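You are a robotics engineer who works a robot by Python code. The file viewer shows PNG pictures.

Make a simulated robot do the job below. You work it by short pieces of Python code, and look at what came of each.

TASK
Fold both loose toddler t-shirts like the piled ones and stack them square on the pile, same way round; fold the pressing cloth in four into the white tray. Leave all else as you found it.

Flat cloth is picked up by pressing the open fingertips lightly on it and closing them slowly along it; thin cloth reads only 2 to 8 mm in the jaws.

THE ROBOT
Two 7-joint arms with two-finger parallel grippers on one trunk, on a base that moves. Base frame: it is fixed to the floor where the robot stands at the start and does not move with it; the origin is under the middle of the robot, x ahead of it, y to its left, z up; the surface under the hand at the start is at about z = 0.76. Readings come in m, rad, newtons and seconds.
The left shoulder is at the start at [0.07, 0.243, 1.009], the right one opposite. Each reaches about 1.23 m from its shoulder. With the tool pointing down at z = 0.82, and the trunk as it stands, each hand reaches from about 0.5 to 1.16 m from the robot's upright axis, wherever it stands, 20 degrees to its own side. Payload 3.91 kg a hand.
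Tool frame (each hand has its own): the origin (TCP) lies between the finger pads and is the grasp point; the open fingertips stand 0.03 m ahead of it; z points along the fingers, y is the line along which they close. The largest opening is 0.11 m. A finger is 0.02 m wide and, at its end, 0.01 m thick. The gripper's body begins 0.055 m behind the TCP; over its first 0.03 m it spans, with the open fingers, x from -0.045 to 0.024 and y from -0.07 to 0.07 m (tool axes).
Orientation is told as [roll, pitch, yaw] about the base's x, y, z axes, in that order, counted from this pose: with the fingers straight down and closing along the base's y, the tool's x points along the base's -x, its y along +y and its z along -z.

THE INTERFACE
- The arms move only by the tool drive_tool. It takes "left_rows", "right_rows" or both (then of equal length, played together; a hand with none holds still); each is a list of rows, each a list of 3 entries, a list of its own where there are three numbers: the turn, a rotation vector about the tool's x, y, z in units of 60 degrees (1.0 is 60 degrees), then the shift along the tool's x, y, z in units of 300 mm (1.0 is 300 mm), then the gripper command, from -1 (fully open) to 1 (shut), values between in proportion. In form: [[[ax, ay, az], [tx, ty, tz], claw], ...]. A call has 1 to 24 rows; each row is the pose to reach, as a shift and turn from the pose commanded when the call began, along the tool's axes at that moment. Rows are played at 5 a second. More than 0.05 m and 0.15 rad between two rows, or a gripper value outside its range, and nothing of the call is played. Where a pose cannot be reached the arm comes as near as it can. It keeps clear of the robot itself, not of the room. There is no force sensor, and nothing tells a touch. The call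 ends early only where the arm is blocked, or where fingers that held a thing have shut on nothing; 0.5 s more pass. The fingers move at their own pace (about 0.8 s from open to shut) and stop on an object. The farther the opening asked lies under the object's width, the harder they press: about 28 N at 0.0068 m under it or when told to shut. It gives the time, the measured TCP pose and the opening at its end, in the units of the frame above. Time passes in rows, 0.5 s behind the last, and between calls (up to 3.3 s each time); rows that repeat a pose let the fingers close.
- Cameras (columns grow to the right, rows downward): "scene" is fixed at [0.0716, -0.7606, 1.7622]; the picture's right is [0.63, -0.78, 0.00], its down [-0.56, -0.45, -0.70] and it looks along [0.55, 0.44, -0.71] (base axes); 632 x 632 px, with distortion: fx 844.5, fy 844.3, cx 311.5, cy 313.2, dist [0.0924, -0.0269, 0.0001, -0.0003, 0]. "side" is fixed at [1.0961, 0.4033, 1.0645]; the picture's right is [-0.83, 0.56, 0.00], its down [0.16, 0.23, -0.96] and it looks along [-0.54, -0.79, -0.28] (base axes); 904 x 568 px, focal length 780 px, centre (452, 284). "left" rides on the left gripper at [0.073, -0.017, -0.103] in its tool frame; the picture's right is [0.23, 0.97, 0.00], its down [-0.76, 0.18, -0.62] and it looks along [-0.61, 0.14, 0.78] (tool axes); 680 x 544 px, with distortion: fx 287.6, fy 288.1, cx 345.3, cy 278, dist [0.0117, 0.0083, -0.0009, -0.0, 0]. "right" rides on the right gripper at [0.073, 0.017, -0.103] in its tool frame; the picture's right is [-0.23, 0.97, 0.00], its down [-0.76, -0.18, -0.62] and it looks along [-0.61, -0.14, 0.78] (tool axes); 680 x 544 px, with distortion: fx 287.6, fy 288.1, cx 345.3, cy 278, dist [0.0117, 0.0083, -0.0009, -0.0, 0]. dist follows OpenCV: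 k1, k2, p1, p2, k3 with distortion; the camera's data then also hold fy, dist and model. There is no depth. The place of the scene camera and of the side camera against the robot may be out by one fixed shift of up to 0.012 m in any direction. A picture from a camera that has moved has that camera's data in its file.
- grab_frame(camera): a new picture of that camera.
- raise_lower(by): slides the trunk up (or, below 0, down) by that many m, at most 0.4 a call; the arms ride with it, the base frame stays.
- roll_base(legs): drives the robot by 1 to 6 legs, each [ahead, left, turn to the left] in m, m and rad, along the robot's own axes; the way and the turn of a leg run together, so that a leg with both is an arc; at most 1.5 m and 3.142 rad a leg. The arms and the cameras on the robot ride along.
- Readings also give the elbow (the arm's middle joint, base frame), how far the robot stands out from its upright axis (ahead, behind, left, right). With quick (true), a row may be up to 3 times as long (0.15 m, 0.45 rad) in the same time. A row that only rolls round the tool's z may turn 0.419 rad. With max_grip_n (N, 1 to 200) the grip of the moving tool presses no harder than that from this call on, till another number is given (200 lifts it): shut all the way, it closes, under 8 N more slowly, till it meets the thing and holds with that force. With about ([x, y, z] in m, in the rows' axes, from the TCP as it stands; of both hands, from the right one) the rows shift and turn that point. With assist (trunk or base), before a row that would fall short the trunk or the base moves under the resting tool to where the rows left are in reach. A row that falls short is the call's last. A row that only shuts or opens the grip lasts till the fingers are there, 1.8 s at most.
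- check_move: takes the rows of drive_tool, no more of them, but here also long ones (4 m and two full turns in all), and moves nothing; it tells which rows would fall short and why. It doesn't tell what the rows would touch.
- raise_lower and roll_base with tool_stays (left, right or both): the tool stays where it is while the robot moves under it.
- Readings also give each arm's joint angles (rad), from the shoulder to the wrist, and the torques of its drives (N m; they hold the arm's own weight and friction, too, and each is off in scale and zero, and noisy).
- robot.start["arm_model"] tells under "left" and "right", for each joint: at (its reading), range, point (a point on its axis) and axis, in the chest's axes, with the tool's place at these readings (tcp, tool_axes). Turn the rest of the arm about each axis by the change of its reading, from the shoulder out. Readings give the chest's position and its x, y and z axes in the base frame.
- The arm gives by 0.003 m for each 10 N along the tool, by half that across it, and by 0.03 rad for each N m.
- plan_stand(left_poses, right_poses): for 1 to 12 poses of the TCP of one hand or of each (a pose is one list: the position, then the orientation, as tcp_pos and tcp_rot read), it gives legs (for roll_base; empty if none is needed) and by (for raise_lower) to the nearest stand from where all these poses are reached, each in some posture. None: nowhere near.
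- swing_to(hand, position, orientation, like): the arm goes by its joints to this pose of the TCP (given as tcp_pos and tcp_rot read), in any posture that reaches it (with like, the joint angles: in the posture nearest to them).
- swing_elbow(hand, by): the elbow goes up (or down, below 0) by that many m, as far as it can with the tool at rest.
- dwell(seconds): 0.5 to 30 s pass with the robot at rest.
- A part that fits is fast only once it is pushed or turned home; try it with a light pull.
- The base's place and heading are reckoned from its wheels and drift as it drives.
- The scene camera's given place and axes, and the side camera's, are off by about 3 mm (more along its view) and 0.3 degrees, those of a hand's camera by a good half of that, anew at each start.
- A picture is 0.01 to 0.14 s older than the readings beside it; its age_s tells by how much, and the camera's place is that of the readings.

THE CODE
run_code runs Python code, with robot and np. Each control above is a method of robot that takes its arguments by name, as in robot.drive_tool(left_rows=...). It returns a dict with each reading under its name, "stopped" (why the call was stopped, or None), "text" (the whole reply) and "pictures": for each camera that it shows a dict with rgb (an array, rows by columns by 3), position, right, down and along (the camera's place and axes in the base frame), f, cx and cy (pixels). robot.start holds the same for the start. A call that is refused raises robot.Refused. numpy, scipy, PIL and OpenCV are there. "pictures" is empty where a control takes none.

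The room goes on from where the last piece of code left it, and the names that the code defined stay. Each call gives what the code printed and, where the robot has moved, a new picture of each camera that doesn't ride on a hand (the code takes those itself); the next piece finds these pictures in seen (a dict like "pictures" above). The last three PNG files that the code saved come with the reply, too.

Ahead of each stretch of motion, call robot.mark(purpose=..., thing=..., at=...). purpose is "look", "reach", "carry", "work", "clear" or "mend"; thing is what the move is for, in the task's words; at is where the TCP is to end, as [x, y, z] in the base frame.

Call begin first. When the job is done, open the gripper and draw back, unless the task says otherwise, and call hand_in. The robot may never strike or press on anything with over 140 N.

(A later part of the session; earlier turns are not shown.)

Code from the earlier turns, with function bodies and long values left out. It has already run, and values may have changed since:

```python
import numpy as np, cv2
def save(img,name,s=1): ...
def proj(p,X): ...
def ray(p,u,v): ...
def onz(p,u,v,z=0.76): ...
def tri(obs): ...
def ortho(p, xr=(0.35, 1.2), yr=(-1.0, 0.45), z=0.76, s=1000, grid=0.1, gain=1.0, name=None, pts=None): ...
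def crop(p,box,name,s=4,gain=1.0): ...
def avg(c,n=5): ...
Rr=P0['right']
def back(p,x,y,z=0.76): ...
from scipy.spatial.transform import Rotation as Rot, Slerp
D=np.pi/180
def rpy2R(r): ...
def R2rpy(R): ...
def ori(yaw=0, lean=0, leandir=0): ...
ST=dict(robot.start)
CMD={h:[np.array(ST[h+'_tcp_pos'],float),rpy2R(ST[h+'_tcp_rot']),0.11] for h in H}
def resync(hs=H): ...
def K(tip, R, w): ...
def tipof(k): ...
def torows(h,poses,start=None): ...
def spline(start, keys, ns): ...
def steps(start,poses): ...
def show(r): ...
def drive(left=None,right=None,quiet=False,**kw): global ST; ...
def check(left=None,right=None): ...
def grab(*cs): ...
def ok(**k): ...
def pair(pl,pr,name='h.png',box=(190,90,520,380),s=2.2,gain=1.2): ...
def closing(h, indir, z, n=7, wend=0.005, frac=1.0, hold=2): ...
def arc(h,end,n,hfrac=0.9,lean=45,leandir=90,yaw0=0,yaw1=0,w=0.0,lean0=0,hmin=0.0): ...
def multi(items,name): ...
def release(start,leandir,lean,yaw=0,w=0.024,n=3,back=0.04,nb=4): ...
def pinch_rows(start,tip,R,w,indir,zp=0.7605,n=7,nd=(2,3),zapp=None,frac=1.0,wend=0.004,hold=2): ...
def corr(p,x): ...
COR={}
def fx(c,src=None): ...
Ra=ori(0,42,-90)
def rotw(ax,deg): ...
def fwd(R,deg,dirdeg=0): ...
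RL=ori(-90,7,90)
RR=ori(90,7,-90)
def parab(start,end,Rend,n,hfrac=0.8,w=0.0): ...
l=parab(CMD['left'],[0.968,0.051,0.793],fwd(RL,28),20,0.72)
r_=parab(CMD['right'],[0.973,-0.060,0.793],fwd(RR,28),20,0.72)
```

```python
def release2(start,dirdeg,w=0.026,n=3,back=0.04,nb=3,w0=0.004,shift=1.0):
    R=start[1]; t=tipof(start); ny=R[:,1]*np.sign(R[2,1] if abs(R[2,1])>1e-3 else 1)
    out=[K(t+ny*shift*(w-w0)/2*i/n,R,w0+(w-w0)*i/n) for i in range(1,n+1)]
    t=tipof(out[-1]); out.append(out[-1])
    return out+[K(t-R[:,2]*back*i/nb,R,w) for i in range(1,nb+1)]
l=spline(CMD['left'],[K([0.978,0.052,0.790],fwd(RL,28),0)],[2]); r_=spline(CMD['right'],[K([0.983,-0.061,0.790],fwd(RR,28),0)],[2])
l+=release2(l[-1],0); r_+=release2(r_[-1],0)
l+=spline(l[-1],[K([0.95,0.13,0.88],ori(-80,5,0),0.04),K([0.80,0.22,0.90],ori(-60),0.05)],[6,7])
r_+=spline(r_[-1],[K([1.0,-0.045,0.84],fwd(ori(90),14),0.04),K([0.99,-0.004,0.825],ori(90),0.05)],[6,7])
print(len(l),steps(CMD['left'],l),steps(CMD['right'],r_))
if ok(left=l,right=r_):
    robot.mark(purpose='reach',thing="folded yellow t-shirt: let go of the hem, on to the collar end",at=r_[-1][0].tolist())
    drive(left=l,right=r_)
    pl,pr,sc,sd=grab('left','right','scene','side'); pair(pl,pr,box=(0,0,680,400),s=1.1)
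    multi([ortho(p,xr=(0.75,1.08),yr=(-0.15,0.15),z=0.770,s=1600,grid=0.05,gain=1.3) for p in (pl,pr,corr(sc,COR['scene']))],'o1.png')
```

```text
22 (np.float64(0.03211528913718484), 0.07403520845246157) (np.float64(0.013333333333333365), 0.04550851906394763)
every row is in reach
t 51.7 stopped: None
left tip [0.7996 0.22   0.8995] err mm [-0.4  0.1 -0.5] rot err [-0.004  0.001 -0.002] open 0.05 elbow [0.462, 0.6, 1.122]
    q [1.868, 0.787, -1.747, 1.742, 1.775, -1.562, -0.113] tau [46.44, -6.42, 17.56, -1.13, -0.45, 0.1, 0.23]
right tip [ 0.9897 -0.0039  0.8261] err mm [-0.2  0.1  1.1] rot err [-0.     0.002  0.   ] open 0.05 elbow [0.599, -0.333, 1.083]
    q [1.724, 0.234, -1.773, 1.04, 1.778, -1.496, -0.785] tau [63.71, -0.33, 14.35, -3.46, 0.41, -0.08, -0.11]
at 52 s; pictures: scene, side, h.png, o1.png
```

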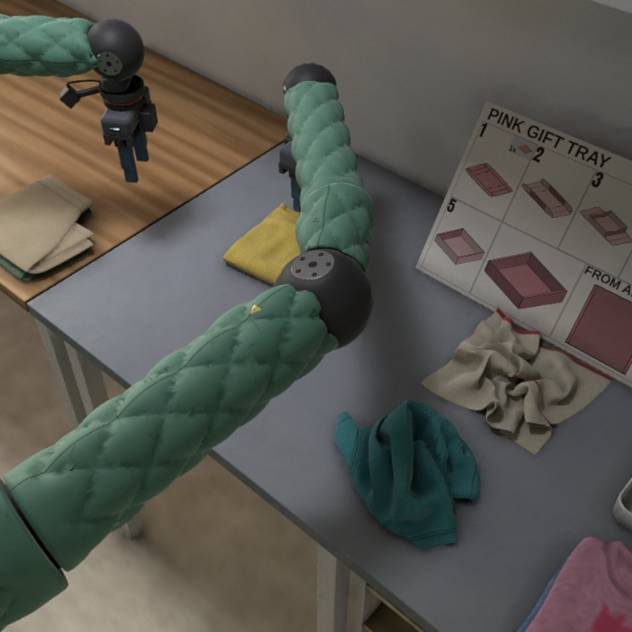

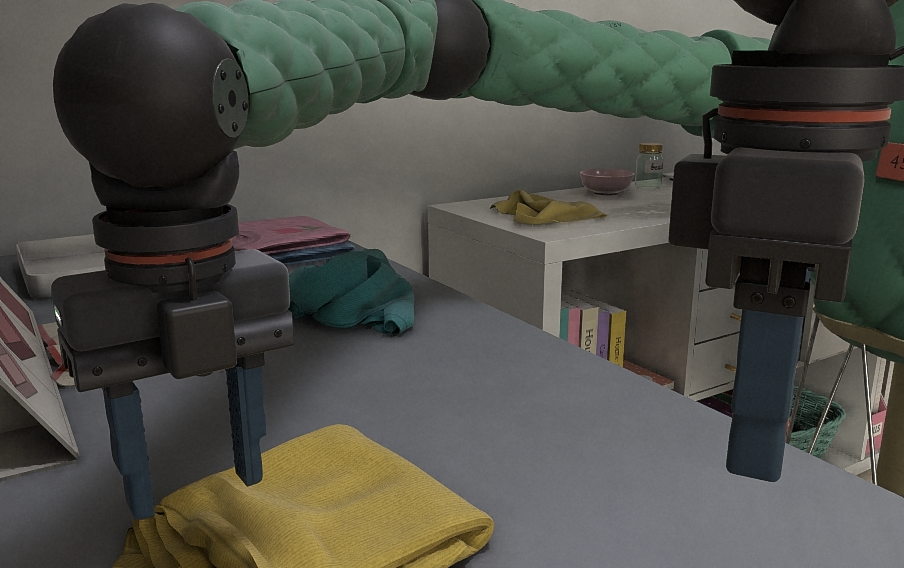

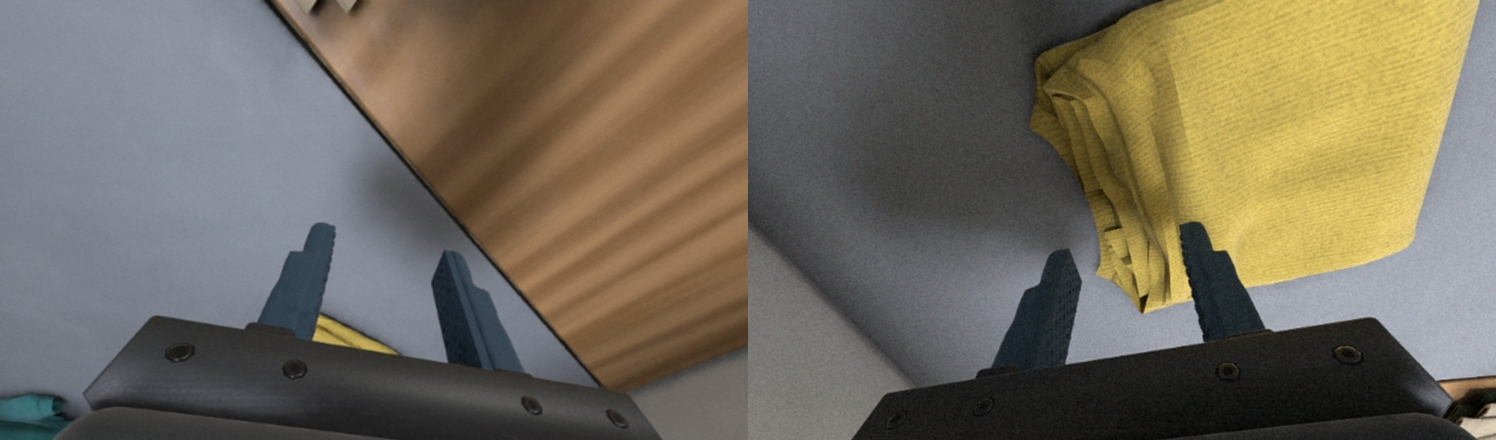

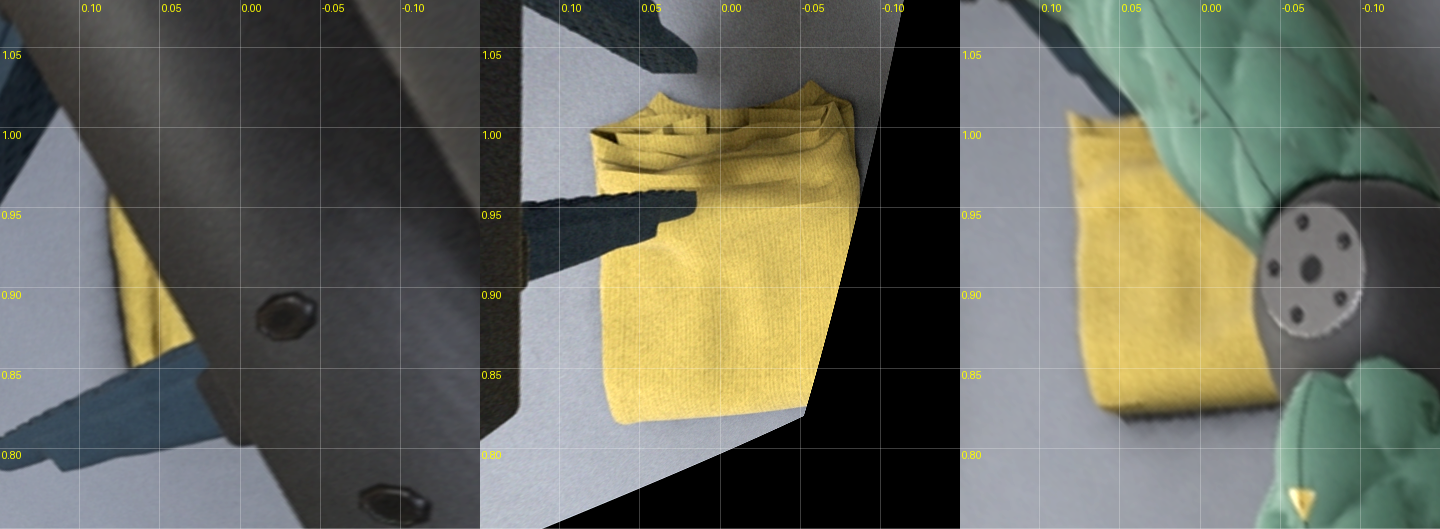

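```python
Rg=fwd(ori(94),3,4)
r_=pinch_rows(CMD['right'],[0.993,-0.006],Rg,0.044,[-0.998,-0.07,0],zp=0.7605,zapp=0.785,nd=(3,4),n=9)
robot.mark(purpose='reach',thing="folded yellow t-shirt's collar end",at=r_[-1][0].tolist())
drive(right=r_)
pl,pr,sd=grab('left','right','side'); crop(pr,(200,60,560,340),'c1.png',3,1.2); crop(sd,(80,400,520,568),'c2.png',2.5,1.2)
```

```text
t 55.8 stopped: None
left tip [0.7995 0.2201 0.8995] err mm [-0.5  0.2 -0.5] rot err [-0.004  0.001 -0.002] open 0.05 elbow [0.462, 0.599, 1.121]
    q [1.868, 0.785, -1.749, 1.74, 1.777, -1.562, -0.113] tau [47.18, -7.88, 16.89, -1.82, -0.44, 0.12, 0.16]
right tip [ 0.9733 -0.0072  0.7658] err mm [0.2 0.2 5.3] rot err [ 0.002 -0.001  0.003] open 0.0032 elbow [0.602, -0.339, 1.053]
    q [1.67, 0.246, -1.794, 1.066, 1.78, -1.473, -0.848] tau [55.31, -0.7, 10.91, -1.84, 0.22, 0.08, -0.1]
at 56 s; pictures: scene, side, c1.png, c2.png
```

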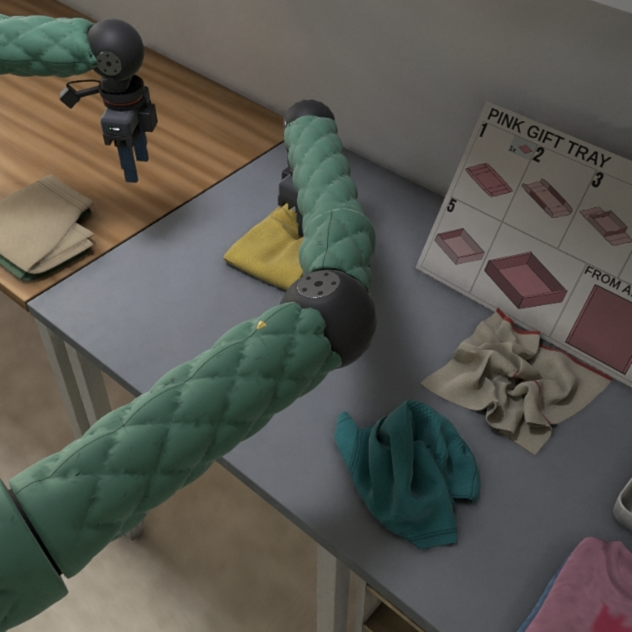

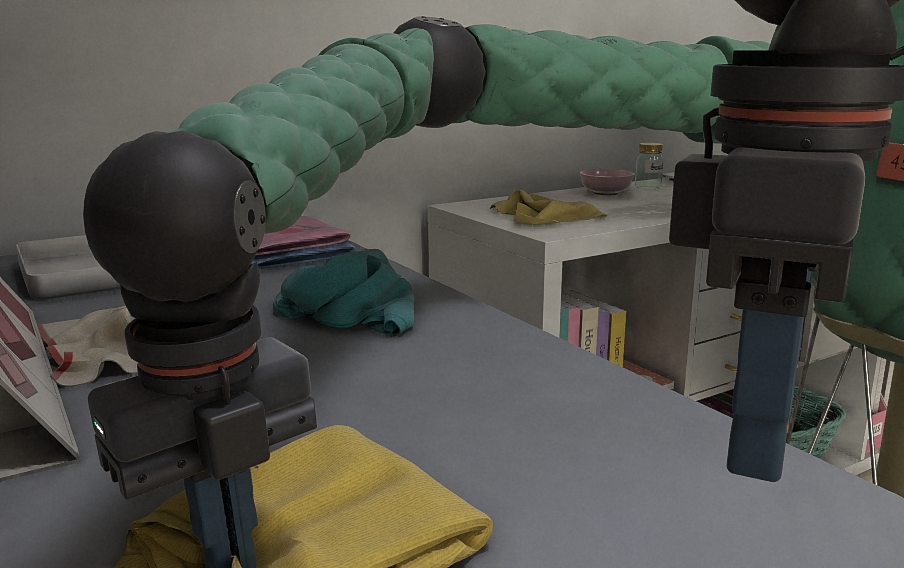

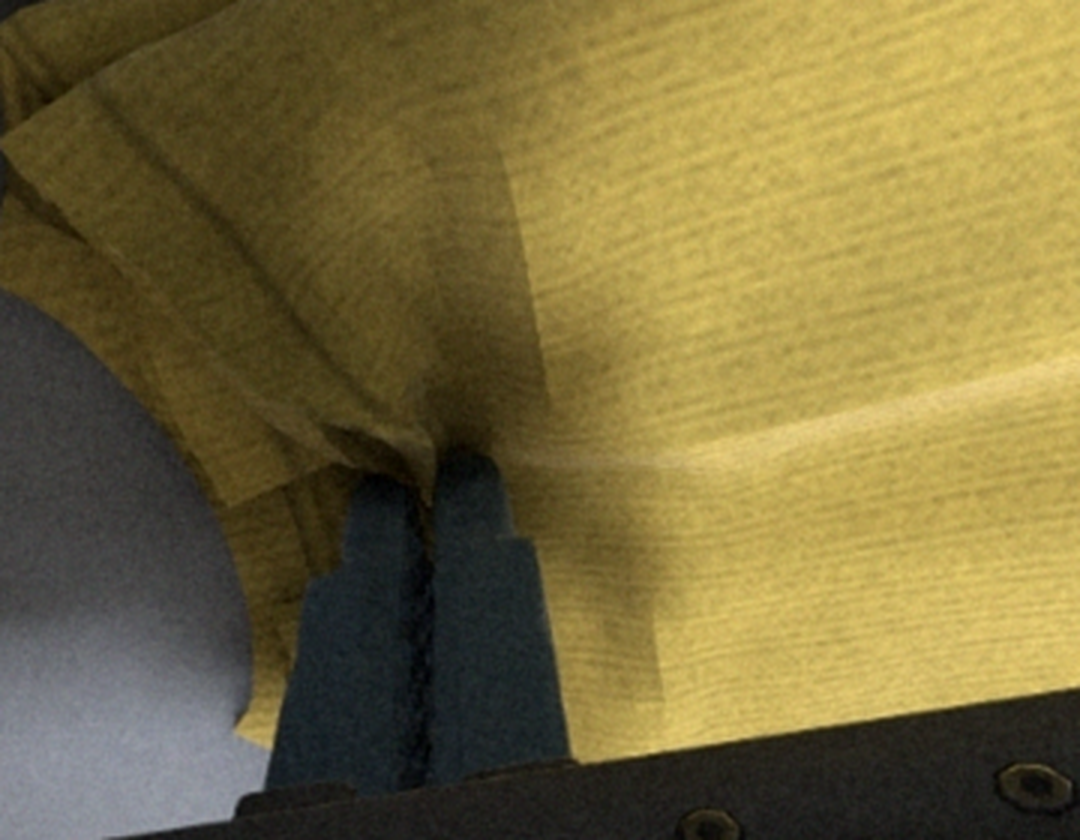

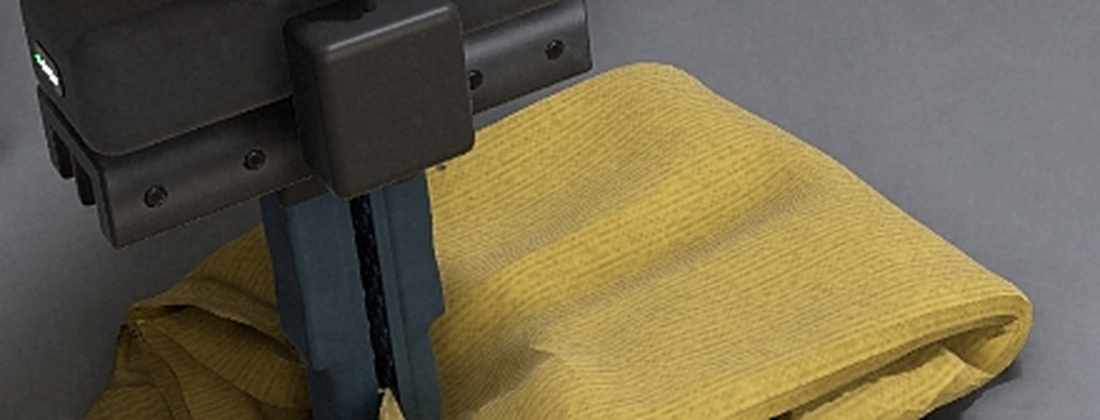

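```python
def scoop_keys(inner_xy,indir,yaw,w0,dz=0.0058,zo=0.7585,n=9,wend=0.006,side=None):
    # inner pad stays at inner_xy; the outer fingertip is kept dz lower than the inner one
    indir=np.array([indir[0],indir[1],0.]); indir/=np.linalg.norm(indir); outdeg=np.degrees(np.arctan2(-indir[1],-indir[0]))
    def key(wm,wc,lift=0):
        wm=max(wm,wend); th=np.arcsin(min(dz/(wm+0.01),0.33))
        R=fwd(ori(yaw) if side is None else ori(yaw,*side),th/D,outdeg)
        t=np.array([inner_xy[0],inner_xy[1],0])-indir*wm/2*np.cos(th); t[2]=zo+(wm/2+0.01)*np.sin(th)+lift
        return K(t,R,max(wc,0))
    rows=[key(w0*(1-min(i,n)/n),w0*(1-(i-1)/n)) for i in range(1,n+2)]
    return key(w0,w0,0.012),key(w0,w0),rows+[rows[-1]]*2
a,b,rows=scoop_keys([0.970,-0.007],[-0.998,-0.07],94,0.047)
t=tipof(CMD['right'])
r_=spline(CMD['right'],[K(t+[0.002,0,0.008],Rg,0.016),K([0.985,-0.006,0.792],a[1],0.04),K([0.9935,-0.0055,0.788],a[1],0.047),b],[2,3,2,4])+rows
print(len(r_),steps(CMD['right'],r_))
robot.mark(purpose='mend',thing="folded yellow t-shirt: grip all layers of the collar end anew",at=r_[-1][0].tolist())
drive(right=r_)
pl,pr,sd=grab('left','right','side'); crop(pr,(200,60,560,340),'c1.png',3,1.3); crop(sd,(80,400,520,568),'c2.png',2.5,1.2)
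```

```text
23 (np.float64(0.01095075655243733), 0.05970310985355457)
t 65.9 stopped: None
left tip [0.7996 0.2201 0.8994] err mm [-0.4  0.2 -0.6] rot err [-0.004  0.001 -0.002] open 0.05 elbow [0.462, 0.599, 1.122]
    q [1.869, 0.785, -1.747, 1.742, 1.777, -1.562, -0.112] tau [47.9, -7.6, 16.22, -1.43, -0.42, 0.08, 0.18]
right tip [ 0.9723 -0.0066  0.7648] err mm [-0.5  0.1  2. ] rot err [0.002 0.001 0.001] open 0.0047 elbow [0.611, -0.269, 1.029]
    q [1.625, 0.117, -1.78, 0.764, 1.932, -1.744, -1.004] tau [64.76, 1.01, 11.17, -2.31, 0.37, -0.19, -0.01]
at 66 s; pictures: scene, side, c1.png, c2.png
```

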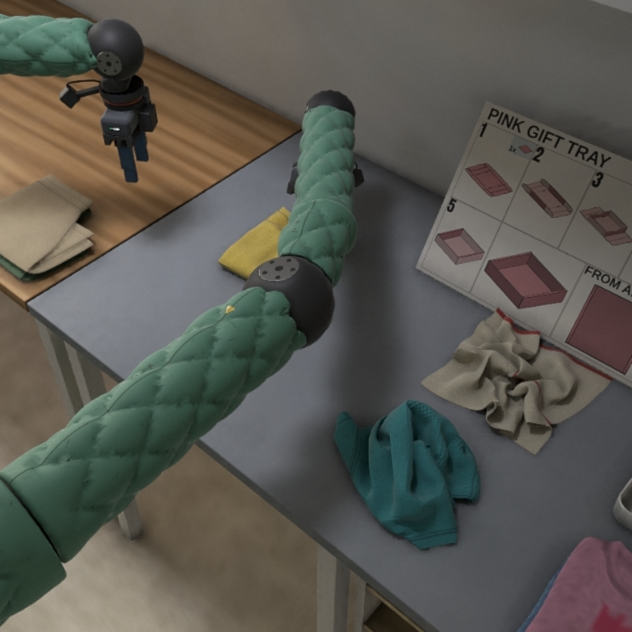

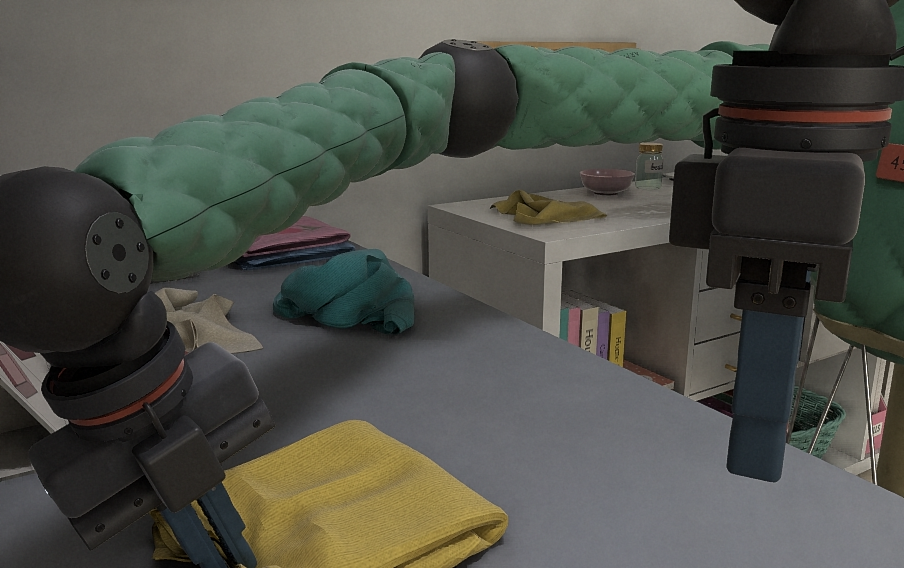

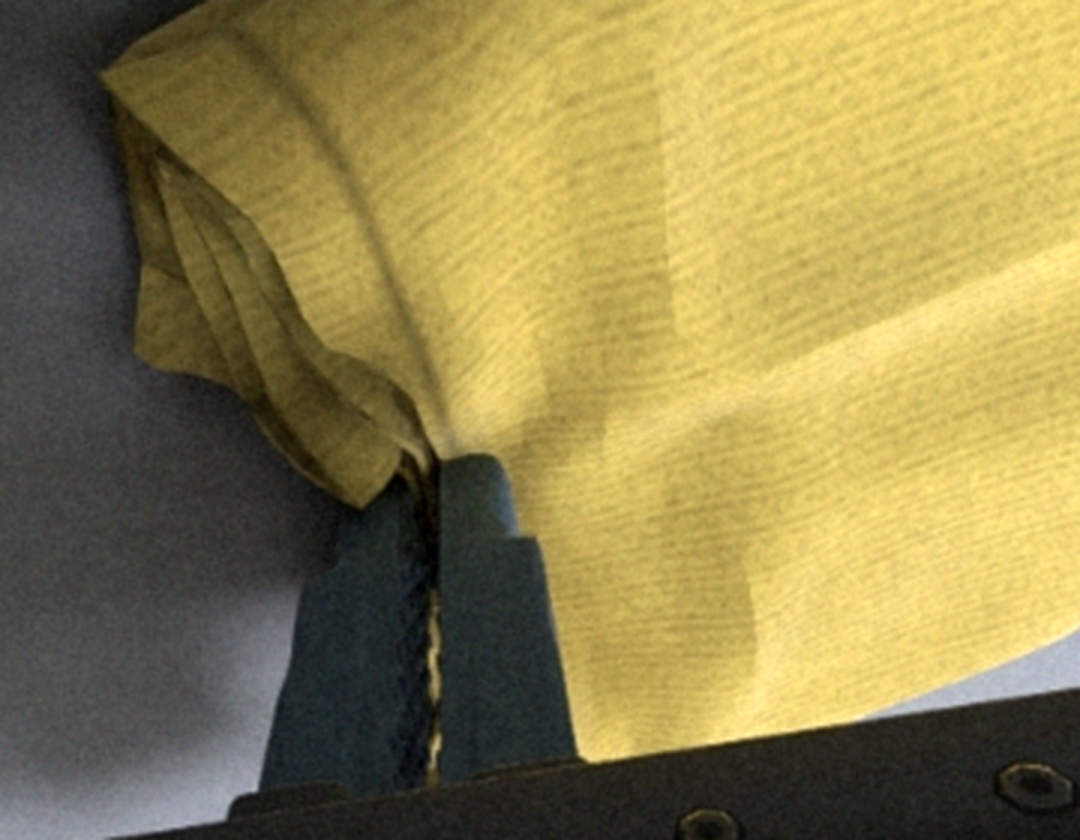

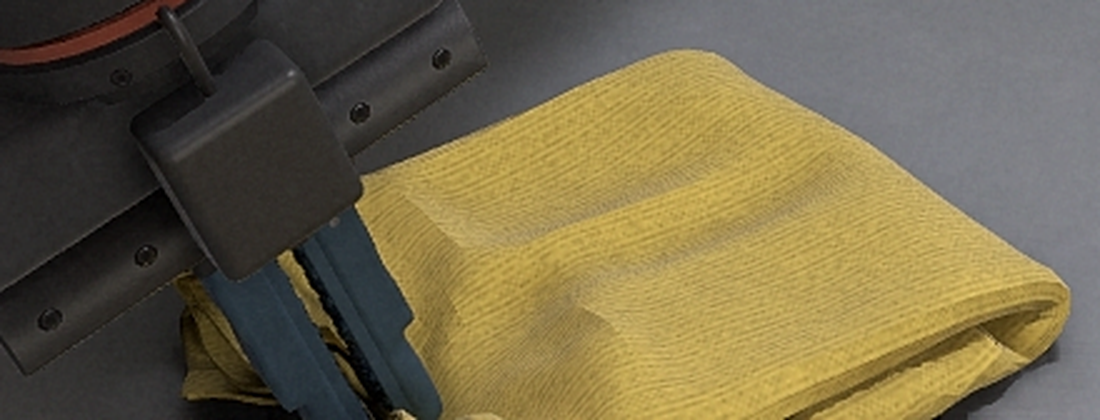

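```python
r_=spline(CMD['right'],[K([0.955,-0.008,0.83],fwd(ori(94),15,4),0)],[6])
robot.mark(purpose='carry',thing="folded yellow t-shirt",at=r_[-1][0].tolist())
drive(right=r_)
pl,pr,sd=grab('left','right','side'); crop(pr,(150,0,680,400),'c1.png',2,1.4); crop(sd,(80,350,560,568),'c2.png',2.5,1.2)
```

```text
t 67.7 stopped: None
left tip [0.7994 0.2201 0.8996] err mm [-0.6  0.2 -0.4] rot err [-0.004  0.001 -0.002] open 0.05 elbow [0.462, 0.6, 1.122]
    q [1.868, 0.787, -1.747, 1.742, 1.775, -1.562, -0.113] tau [46.4, -7.13, 16.63, -1.81, -0.28, 0.13, 0.06]
right tip [ 0.9543 -0.0083  0.8321] err mm [-0.7 -0.2  2.1] rot err [-0.002  0.     0.001] open 0.0043 elbow [0.604, -0.312, 1.074]
    q [1.705, 0.197, -1.756, 0.946, 1.923, -1.719, -0.902] tau [63.7, -0.02, 13.33, -2.83, 0.51, -0.27, -0.12]
at 68 s; pictures: scene, side, c1.png, c2.png
```

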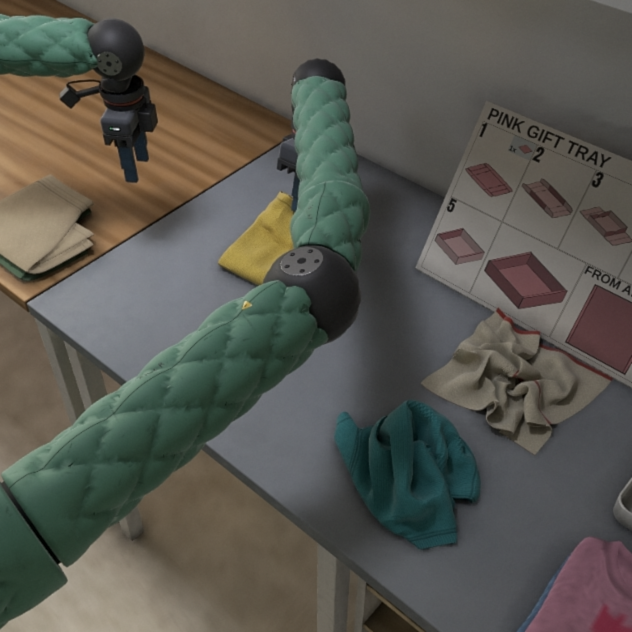

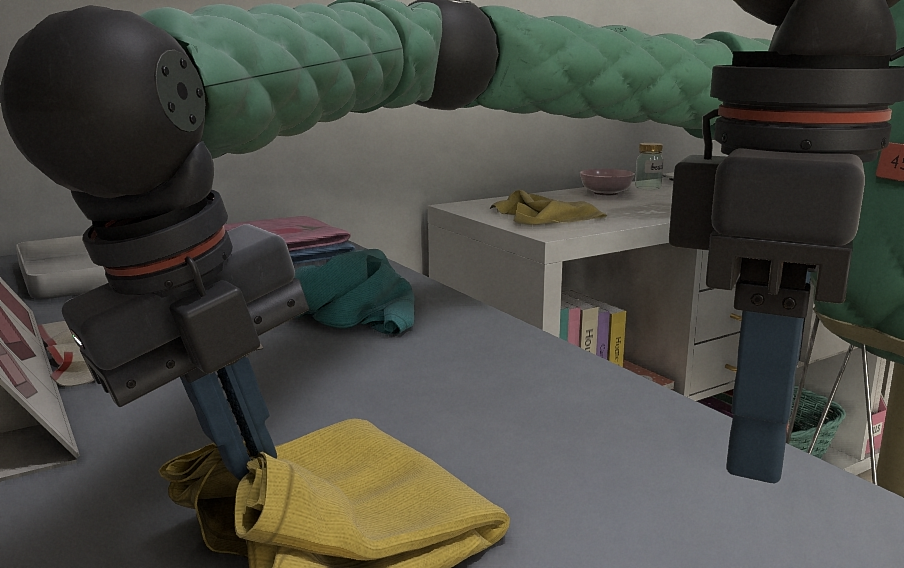

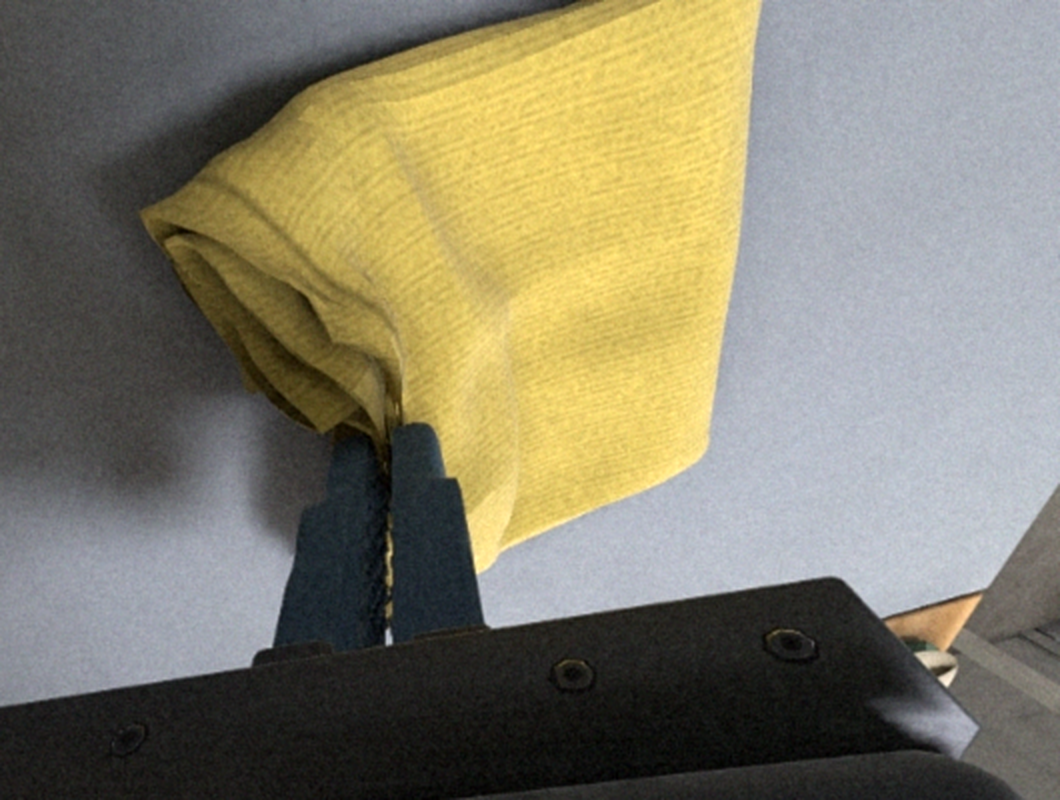

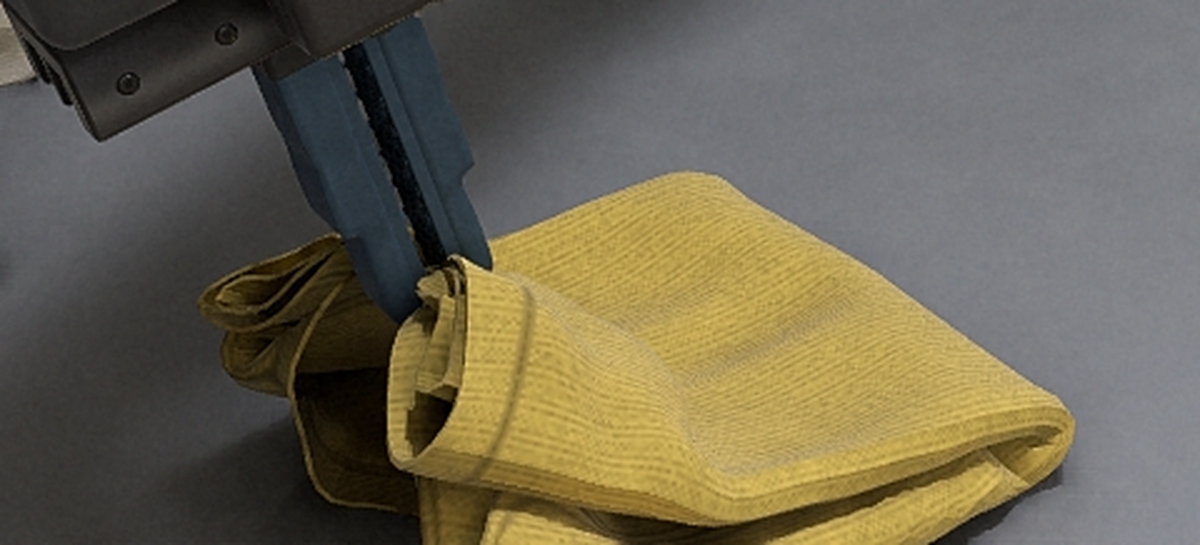

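```python
r1=spline(CMD['right'],[K([0.905,-0.012,0.90],fwd(ori(94),8,4),0),K([0.85,-0.03,0.965],ori(94),0),K([0.77,-0.14,1.01],ori(60),0),K([0.68,-0.34,1.025],ori(10),0)],[5,5,6,8])
r2=spline(r1[-1],[K([0.60,-0.58,1.025],ori(-45),0),K([0.56,-0.735,1.01],ori(-82),0),K([0.555,-0.755,0.995],ori(-91.6),0)],[8,6,4])
print(steps(CMD['right'],r1),steps(r1[-1],r2))
if ok(right=r1[1::2]+r2[1::2]):
    robot.mark(purpose='carry',thing="folded yellow t-shirt",at=[0.712,-0.76,0.84])
    drive(right=r1)
    sd,=grab('side'); crop(sd,(200,0,800,400),'c2.png',2,1.2)
    if ST['right_opening']>0.002 and not ST['stopped']:
        drive(right=r2)
        pr,sd=grab('right','side'); save(pr['rgb'],'r.png',1.3); crop(sd,(180,50,440,300),'c1.png',4,1.5)
```

```text
(np.float64(0.030144358850314266), 0.10908307824964578) (np.float64(0.03414058777503794), 0.11999138607461031)
right hand would fall short: row 20, 21 (row 20: joint 1, 3, 6 at its end (1 is at the shoulder); short by 0.014 m and 4.869 rad; another posture of the arm reaches the last pose; with assist the robot looks for a place from which the rows are in reach)
at 68 s; pictures: scene, side
```

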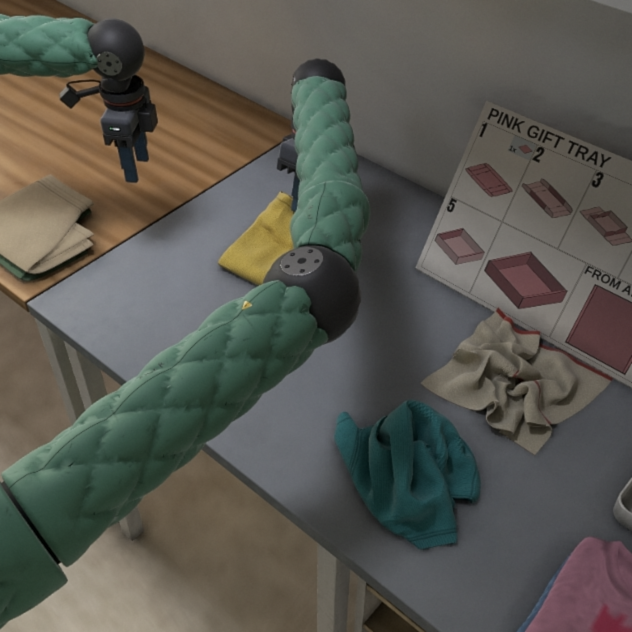

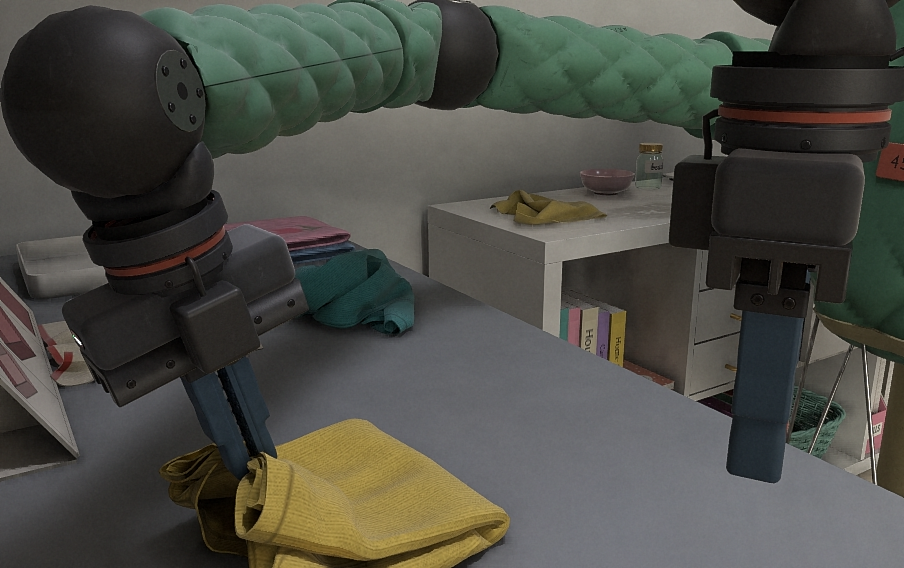

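```python
def torows(h,poses,start=None):
    p0,Rr0,_=start or CMD[h]; out=[]; prev=np.zeros(3)
    for p,R,w in poses:
        v=Rot.from_matrix(Rr0.T@R).as_rotvec(); a=np.linalg.norm(v)
        if a>1e-6:
            v2=v*(a-2*np.pi)/a
            if np.linalg.norm(v2-prev)<np.linalg.norm(v-prev): v=v2
        prev=v; t=Rr0.T@(p-p0)/0.3
        out.append([(v/(60*D)).tolist(),t.tolist(),float(np.clip(1-w/0.055,-1,1))])
    return out
lay=[K([0.58,-0.756,0.93],fwd(ori(-91.6),10),0),K([0.65,-0.758,0.87],fwd(ori(-91.6),20),0),K([0.712,-0.76,0.812],fwd(ori(-91.6),30),0)]
print(ok(right=r1[1::2]+r2[1::2]+lay))
```

```text
every row is in reach
True
at 68 s; pictures: scene, side
```

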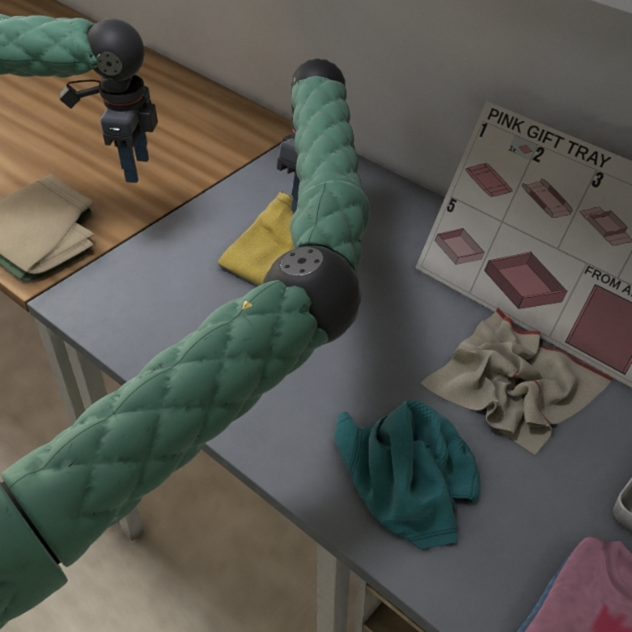

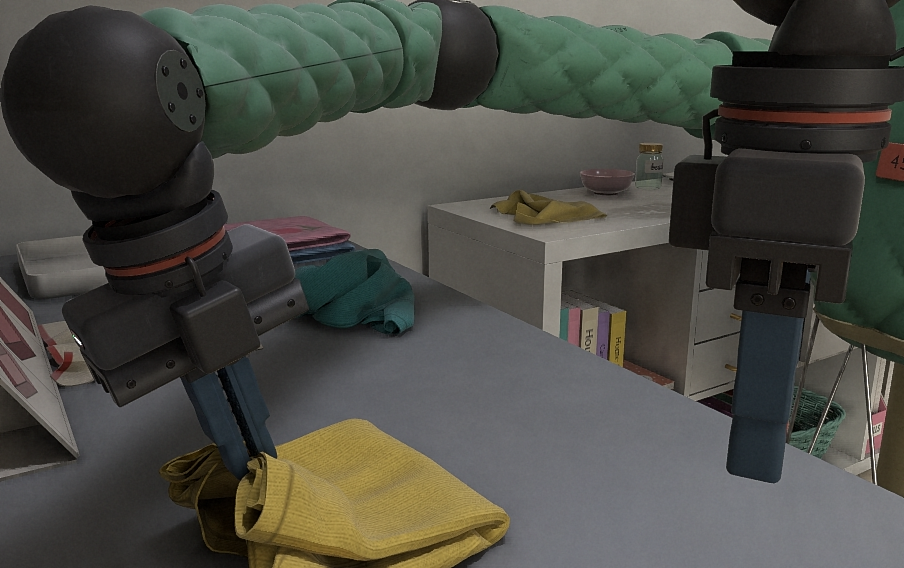

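```python
robot.mark(purpose='carry',thing="folded yellow t-shirt",at=[0.712,-0.76,0.84])
drive(right=r1)
sd,=grab('side'); crop(sd,(200,0,800,400),'c2.png',2,1.2)
if ST['right_opening']>0.002 and not ST['stopped']:
    drive(right=r2)
    pr,sd=grab('right','side'); save(pr['rgb'],'r.png',1.3); crop(sd,(180,50,440,300),'c1.png',4,1.5)
```

```text
t 73.9 stopped: None
left tip [0.7996 0.2183 0.8998] err mm [-0.4 -1.6 -0.2] rot err [-0.004  0.001 -0.002] open 0.05 elbow [0.463, 0.599, 1.121]
    q [1.866, 0.785, -1.749, 1.737, 1.777, -1.56, -0.119] tau [46.35, -7.52, 16.55, -1.55, -0.18, 0.07, 0.24]
right tip [ 0.6783 -0.34    1.0265] err mm [-1.7  0.   1.5] rot err [ 0.     0.    -0.002] open 0.0041 elbow [0.323, -0.694, 1.171]
    q [2.175, 1.049, -1.84, 1.934, 1.93, -1.703, 0.698] tau [37.28, -15.55, 16.17, -4.66, 0.31, -0.08, -0.09]
t 79.1 stopped: None
left tip [0.7995 0.2182 0.8999] err mm [-0.5 -1.7 -0.1] rot err [-0.003  0.002 -0.002] open 0.05 elbow [0.463, 0.6, 1.12]
    q [1.862, 0.787, -1.749, 1.731, 1.775, -1.559, -0.122] tau [47.18, -6.6, 16.1, -1.49, -0.27, 0.1, 0.22]
right tip [ 0.5543 -0.754   0.9976] err mm [-0.6  0.9  2.6] rot err [0.002 0.002 0.002] open 0.0041 elbow [0.092, -0.784, 1.016]
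    q [2.203, 1.599, -1.772, 1.738, 1.627, -1.991, 1.751] tau [19.17, -25.98, 16.27, 0.39, 0.32, -0.07, -0.04]
at 79 s; pictures: scene, side, c2.png, r.png, c1.png
```

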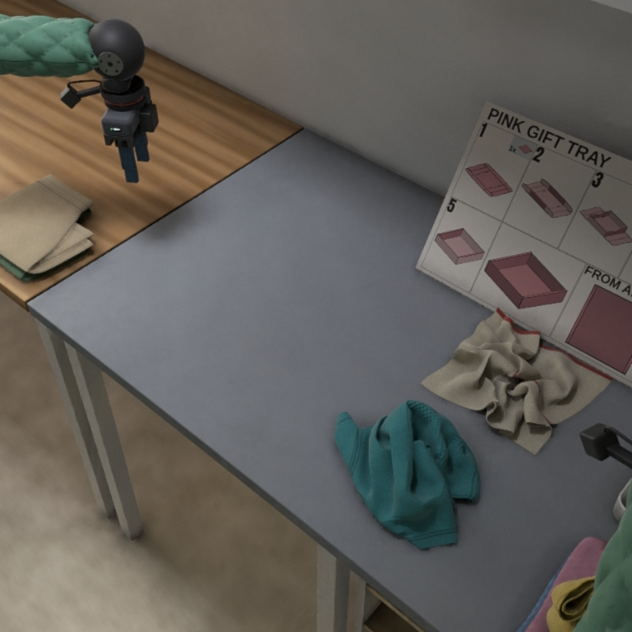

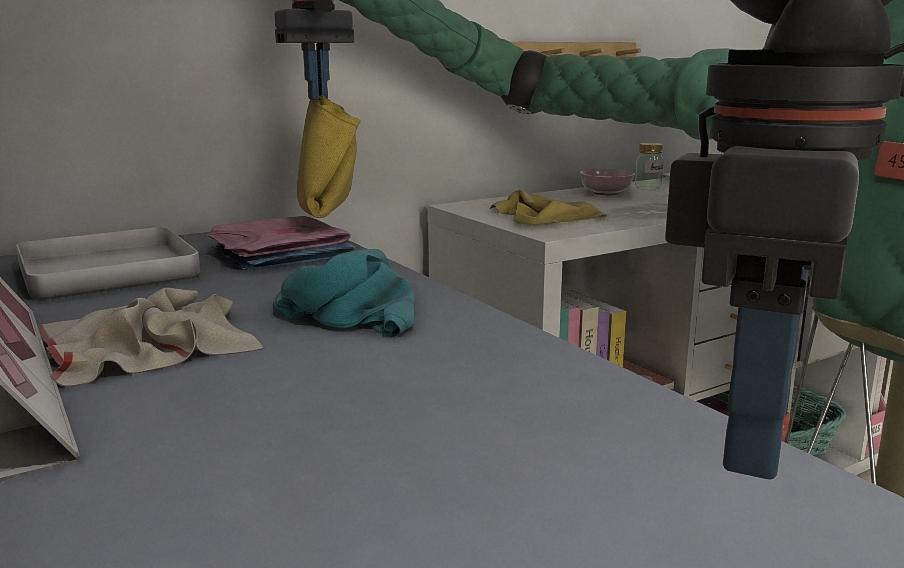

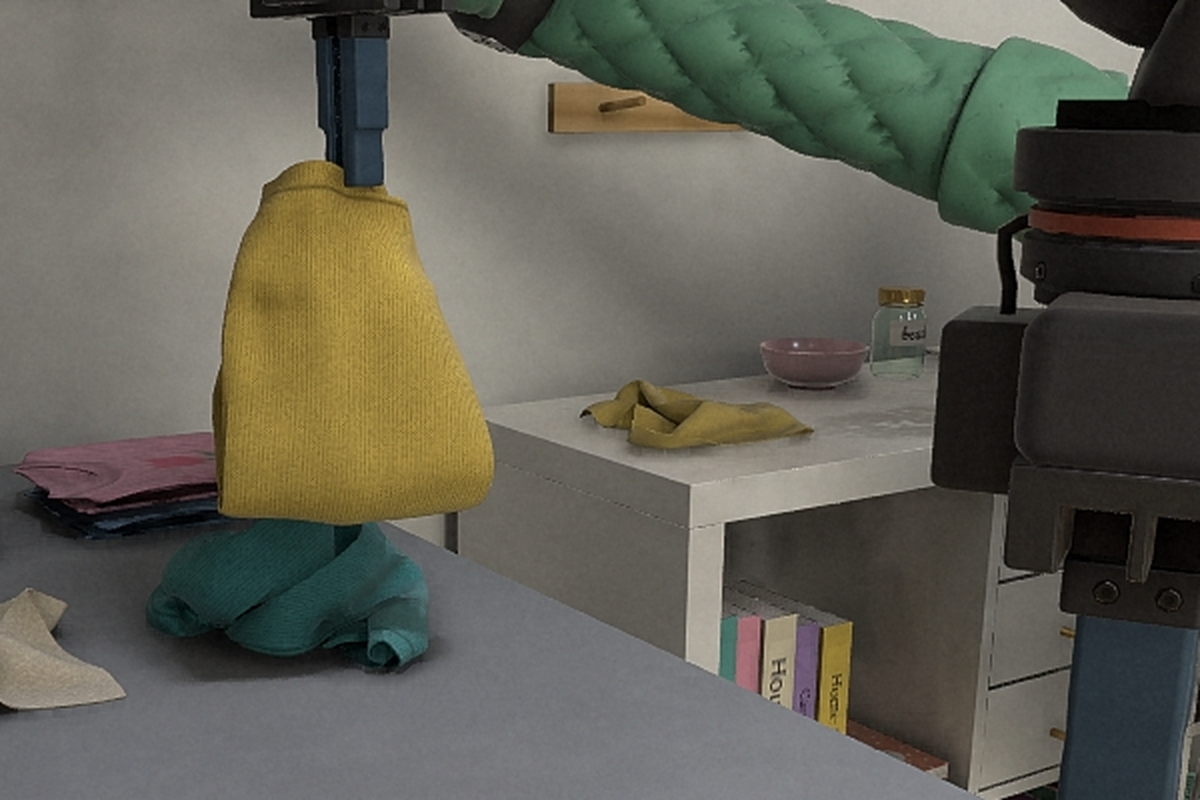

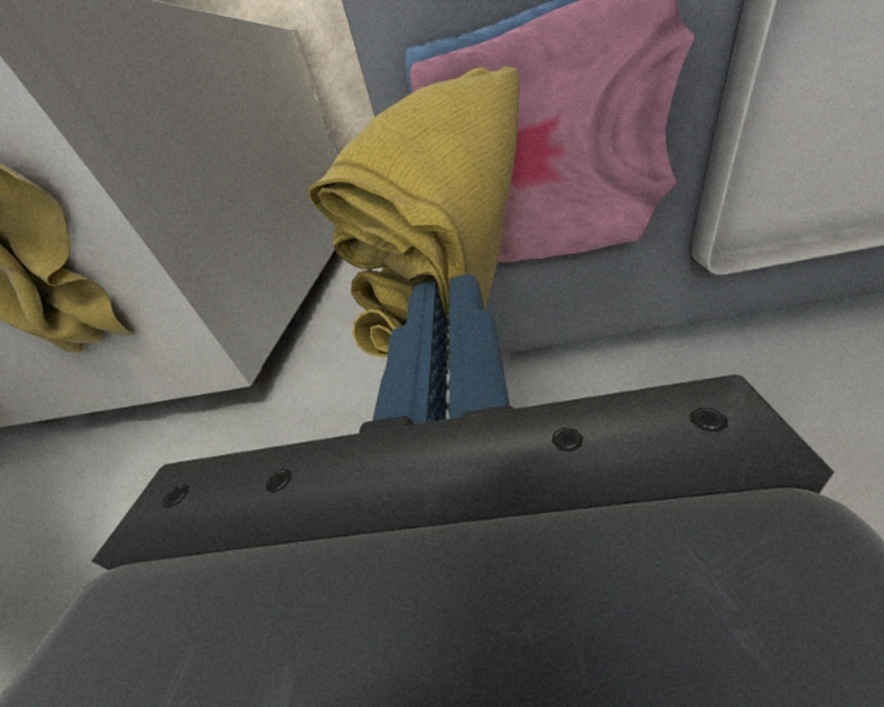

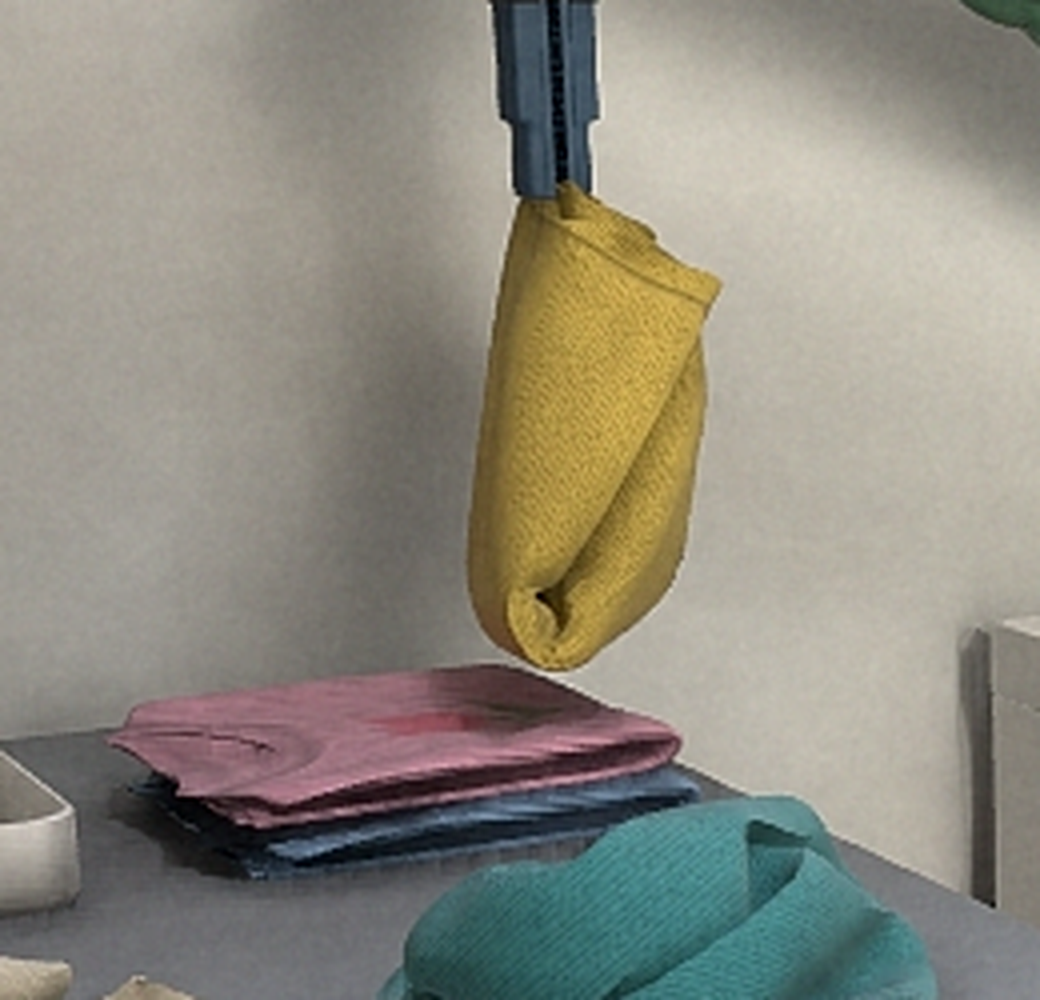

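```python
sdc=corr(sd,COR['side']); sc,=grab('scene'); scc=corr(sc,COR['scene'])
def ony(p,u,v,y):
    d=ray(p,u,v); return p['position']+d*(y-p['position'][1])/d[1]
print('tip check',proj(sd,[0.5543,-0.754,0.9976]),proj(sdc,[0.5543,-0.754,0.9976]),'seen',180+555/4,50+196/4)
print('bottom',ony(sd,318.75,217,-0.68),ony(sdc,318.75,217,-0.68))
print(tri([(pr,500/1.3,68/1.3),(sd,180+545/4,50+630/4)]))
print('pile corner',tri([(pr,413/1.3,66/1.3),(sd,180+682/4,50+742/4)]))
print('collar L',tri([(pr,694/1.3,36/1.3),(Rr,441/1.6,402/1.6)]),'collar R',tri([(pr,676/1.3,183/1.3),(Rr,303/1.6,429/1.6)]))
multi([ortho(pr,xr=(0.45,0.85),yr=(-0.95,-0.6),z=z,s=1700,grid=0.05,gain=1.3) for z in (0.788,0.83)],'o1.png')
crop(sc,(320,380,500,560),'c1.png',6,1.9)
PT0=scc
```

```text
tip check [320.59151938  97.5256411 ] [320.4117362   99.15365645] seen 318.75 99.0
bottom [ 0.60125859 -0.68        0.82420031] [ 0.5998649  -0.68        0.82617127]
(array([ 0.60092401, -0.69167623,  0.83714606]), [0.0014787148844210014, 0.0014787148844208314])
pile corner (array([ 0.54824692, -0.67796339,  0.78886662]), [0.0011616692106229687, 0.0011616692106230107])
collar L (array([ 0.73952844, -0.71278055,  0.78392762]), [0.0005166650768519278, 0.0005166650768517185]) collar R (array([ 0.73657827, -0.80628158,  0.78936579]), [8.820391314154661e-05, 8.820391314167917e-05])
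at 80 s; pictures: o1.png, c1.png
```

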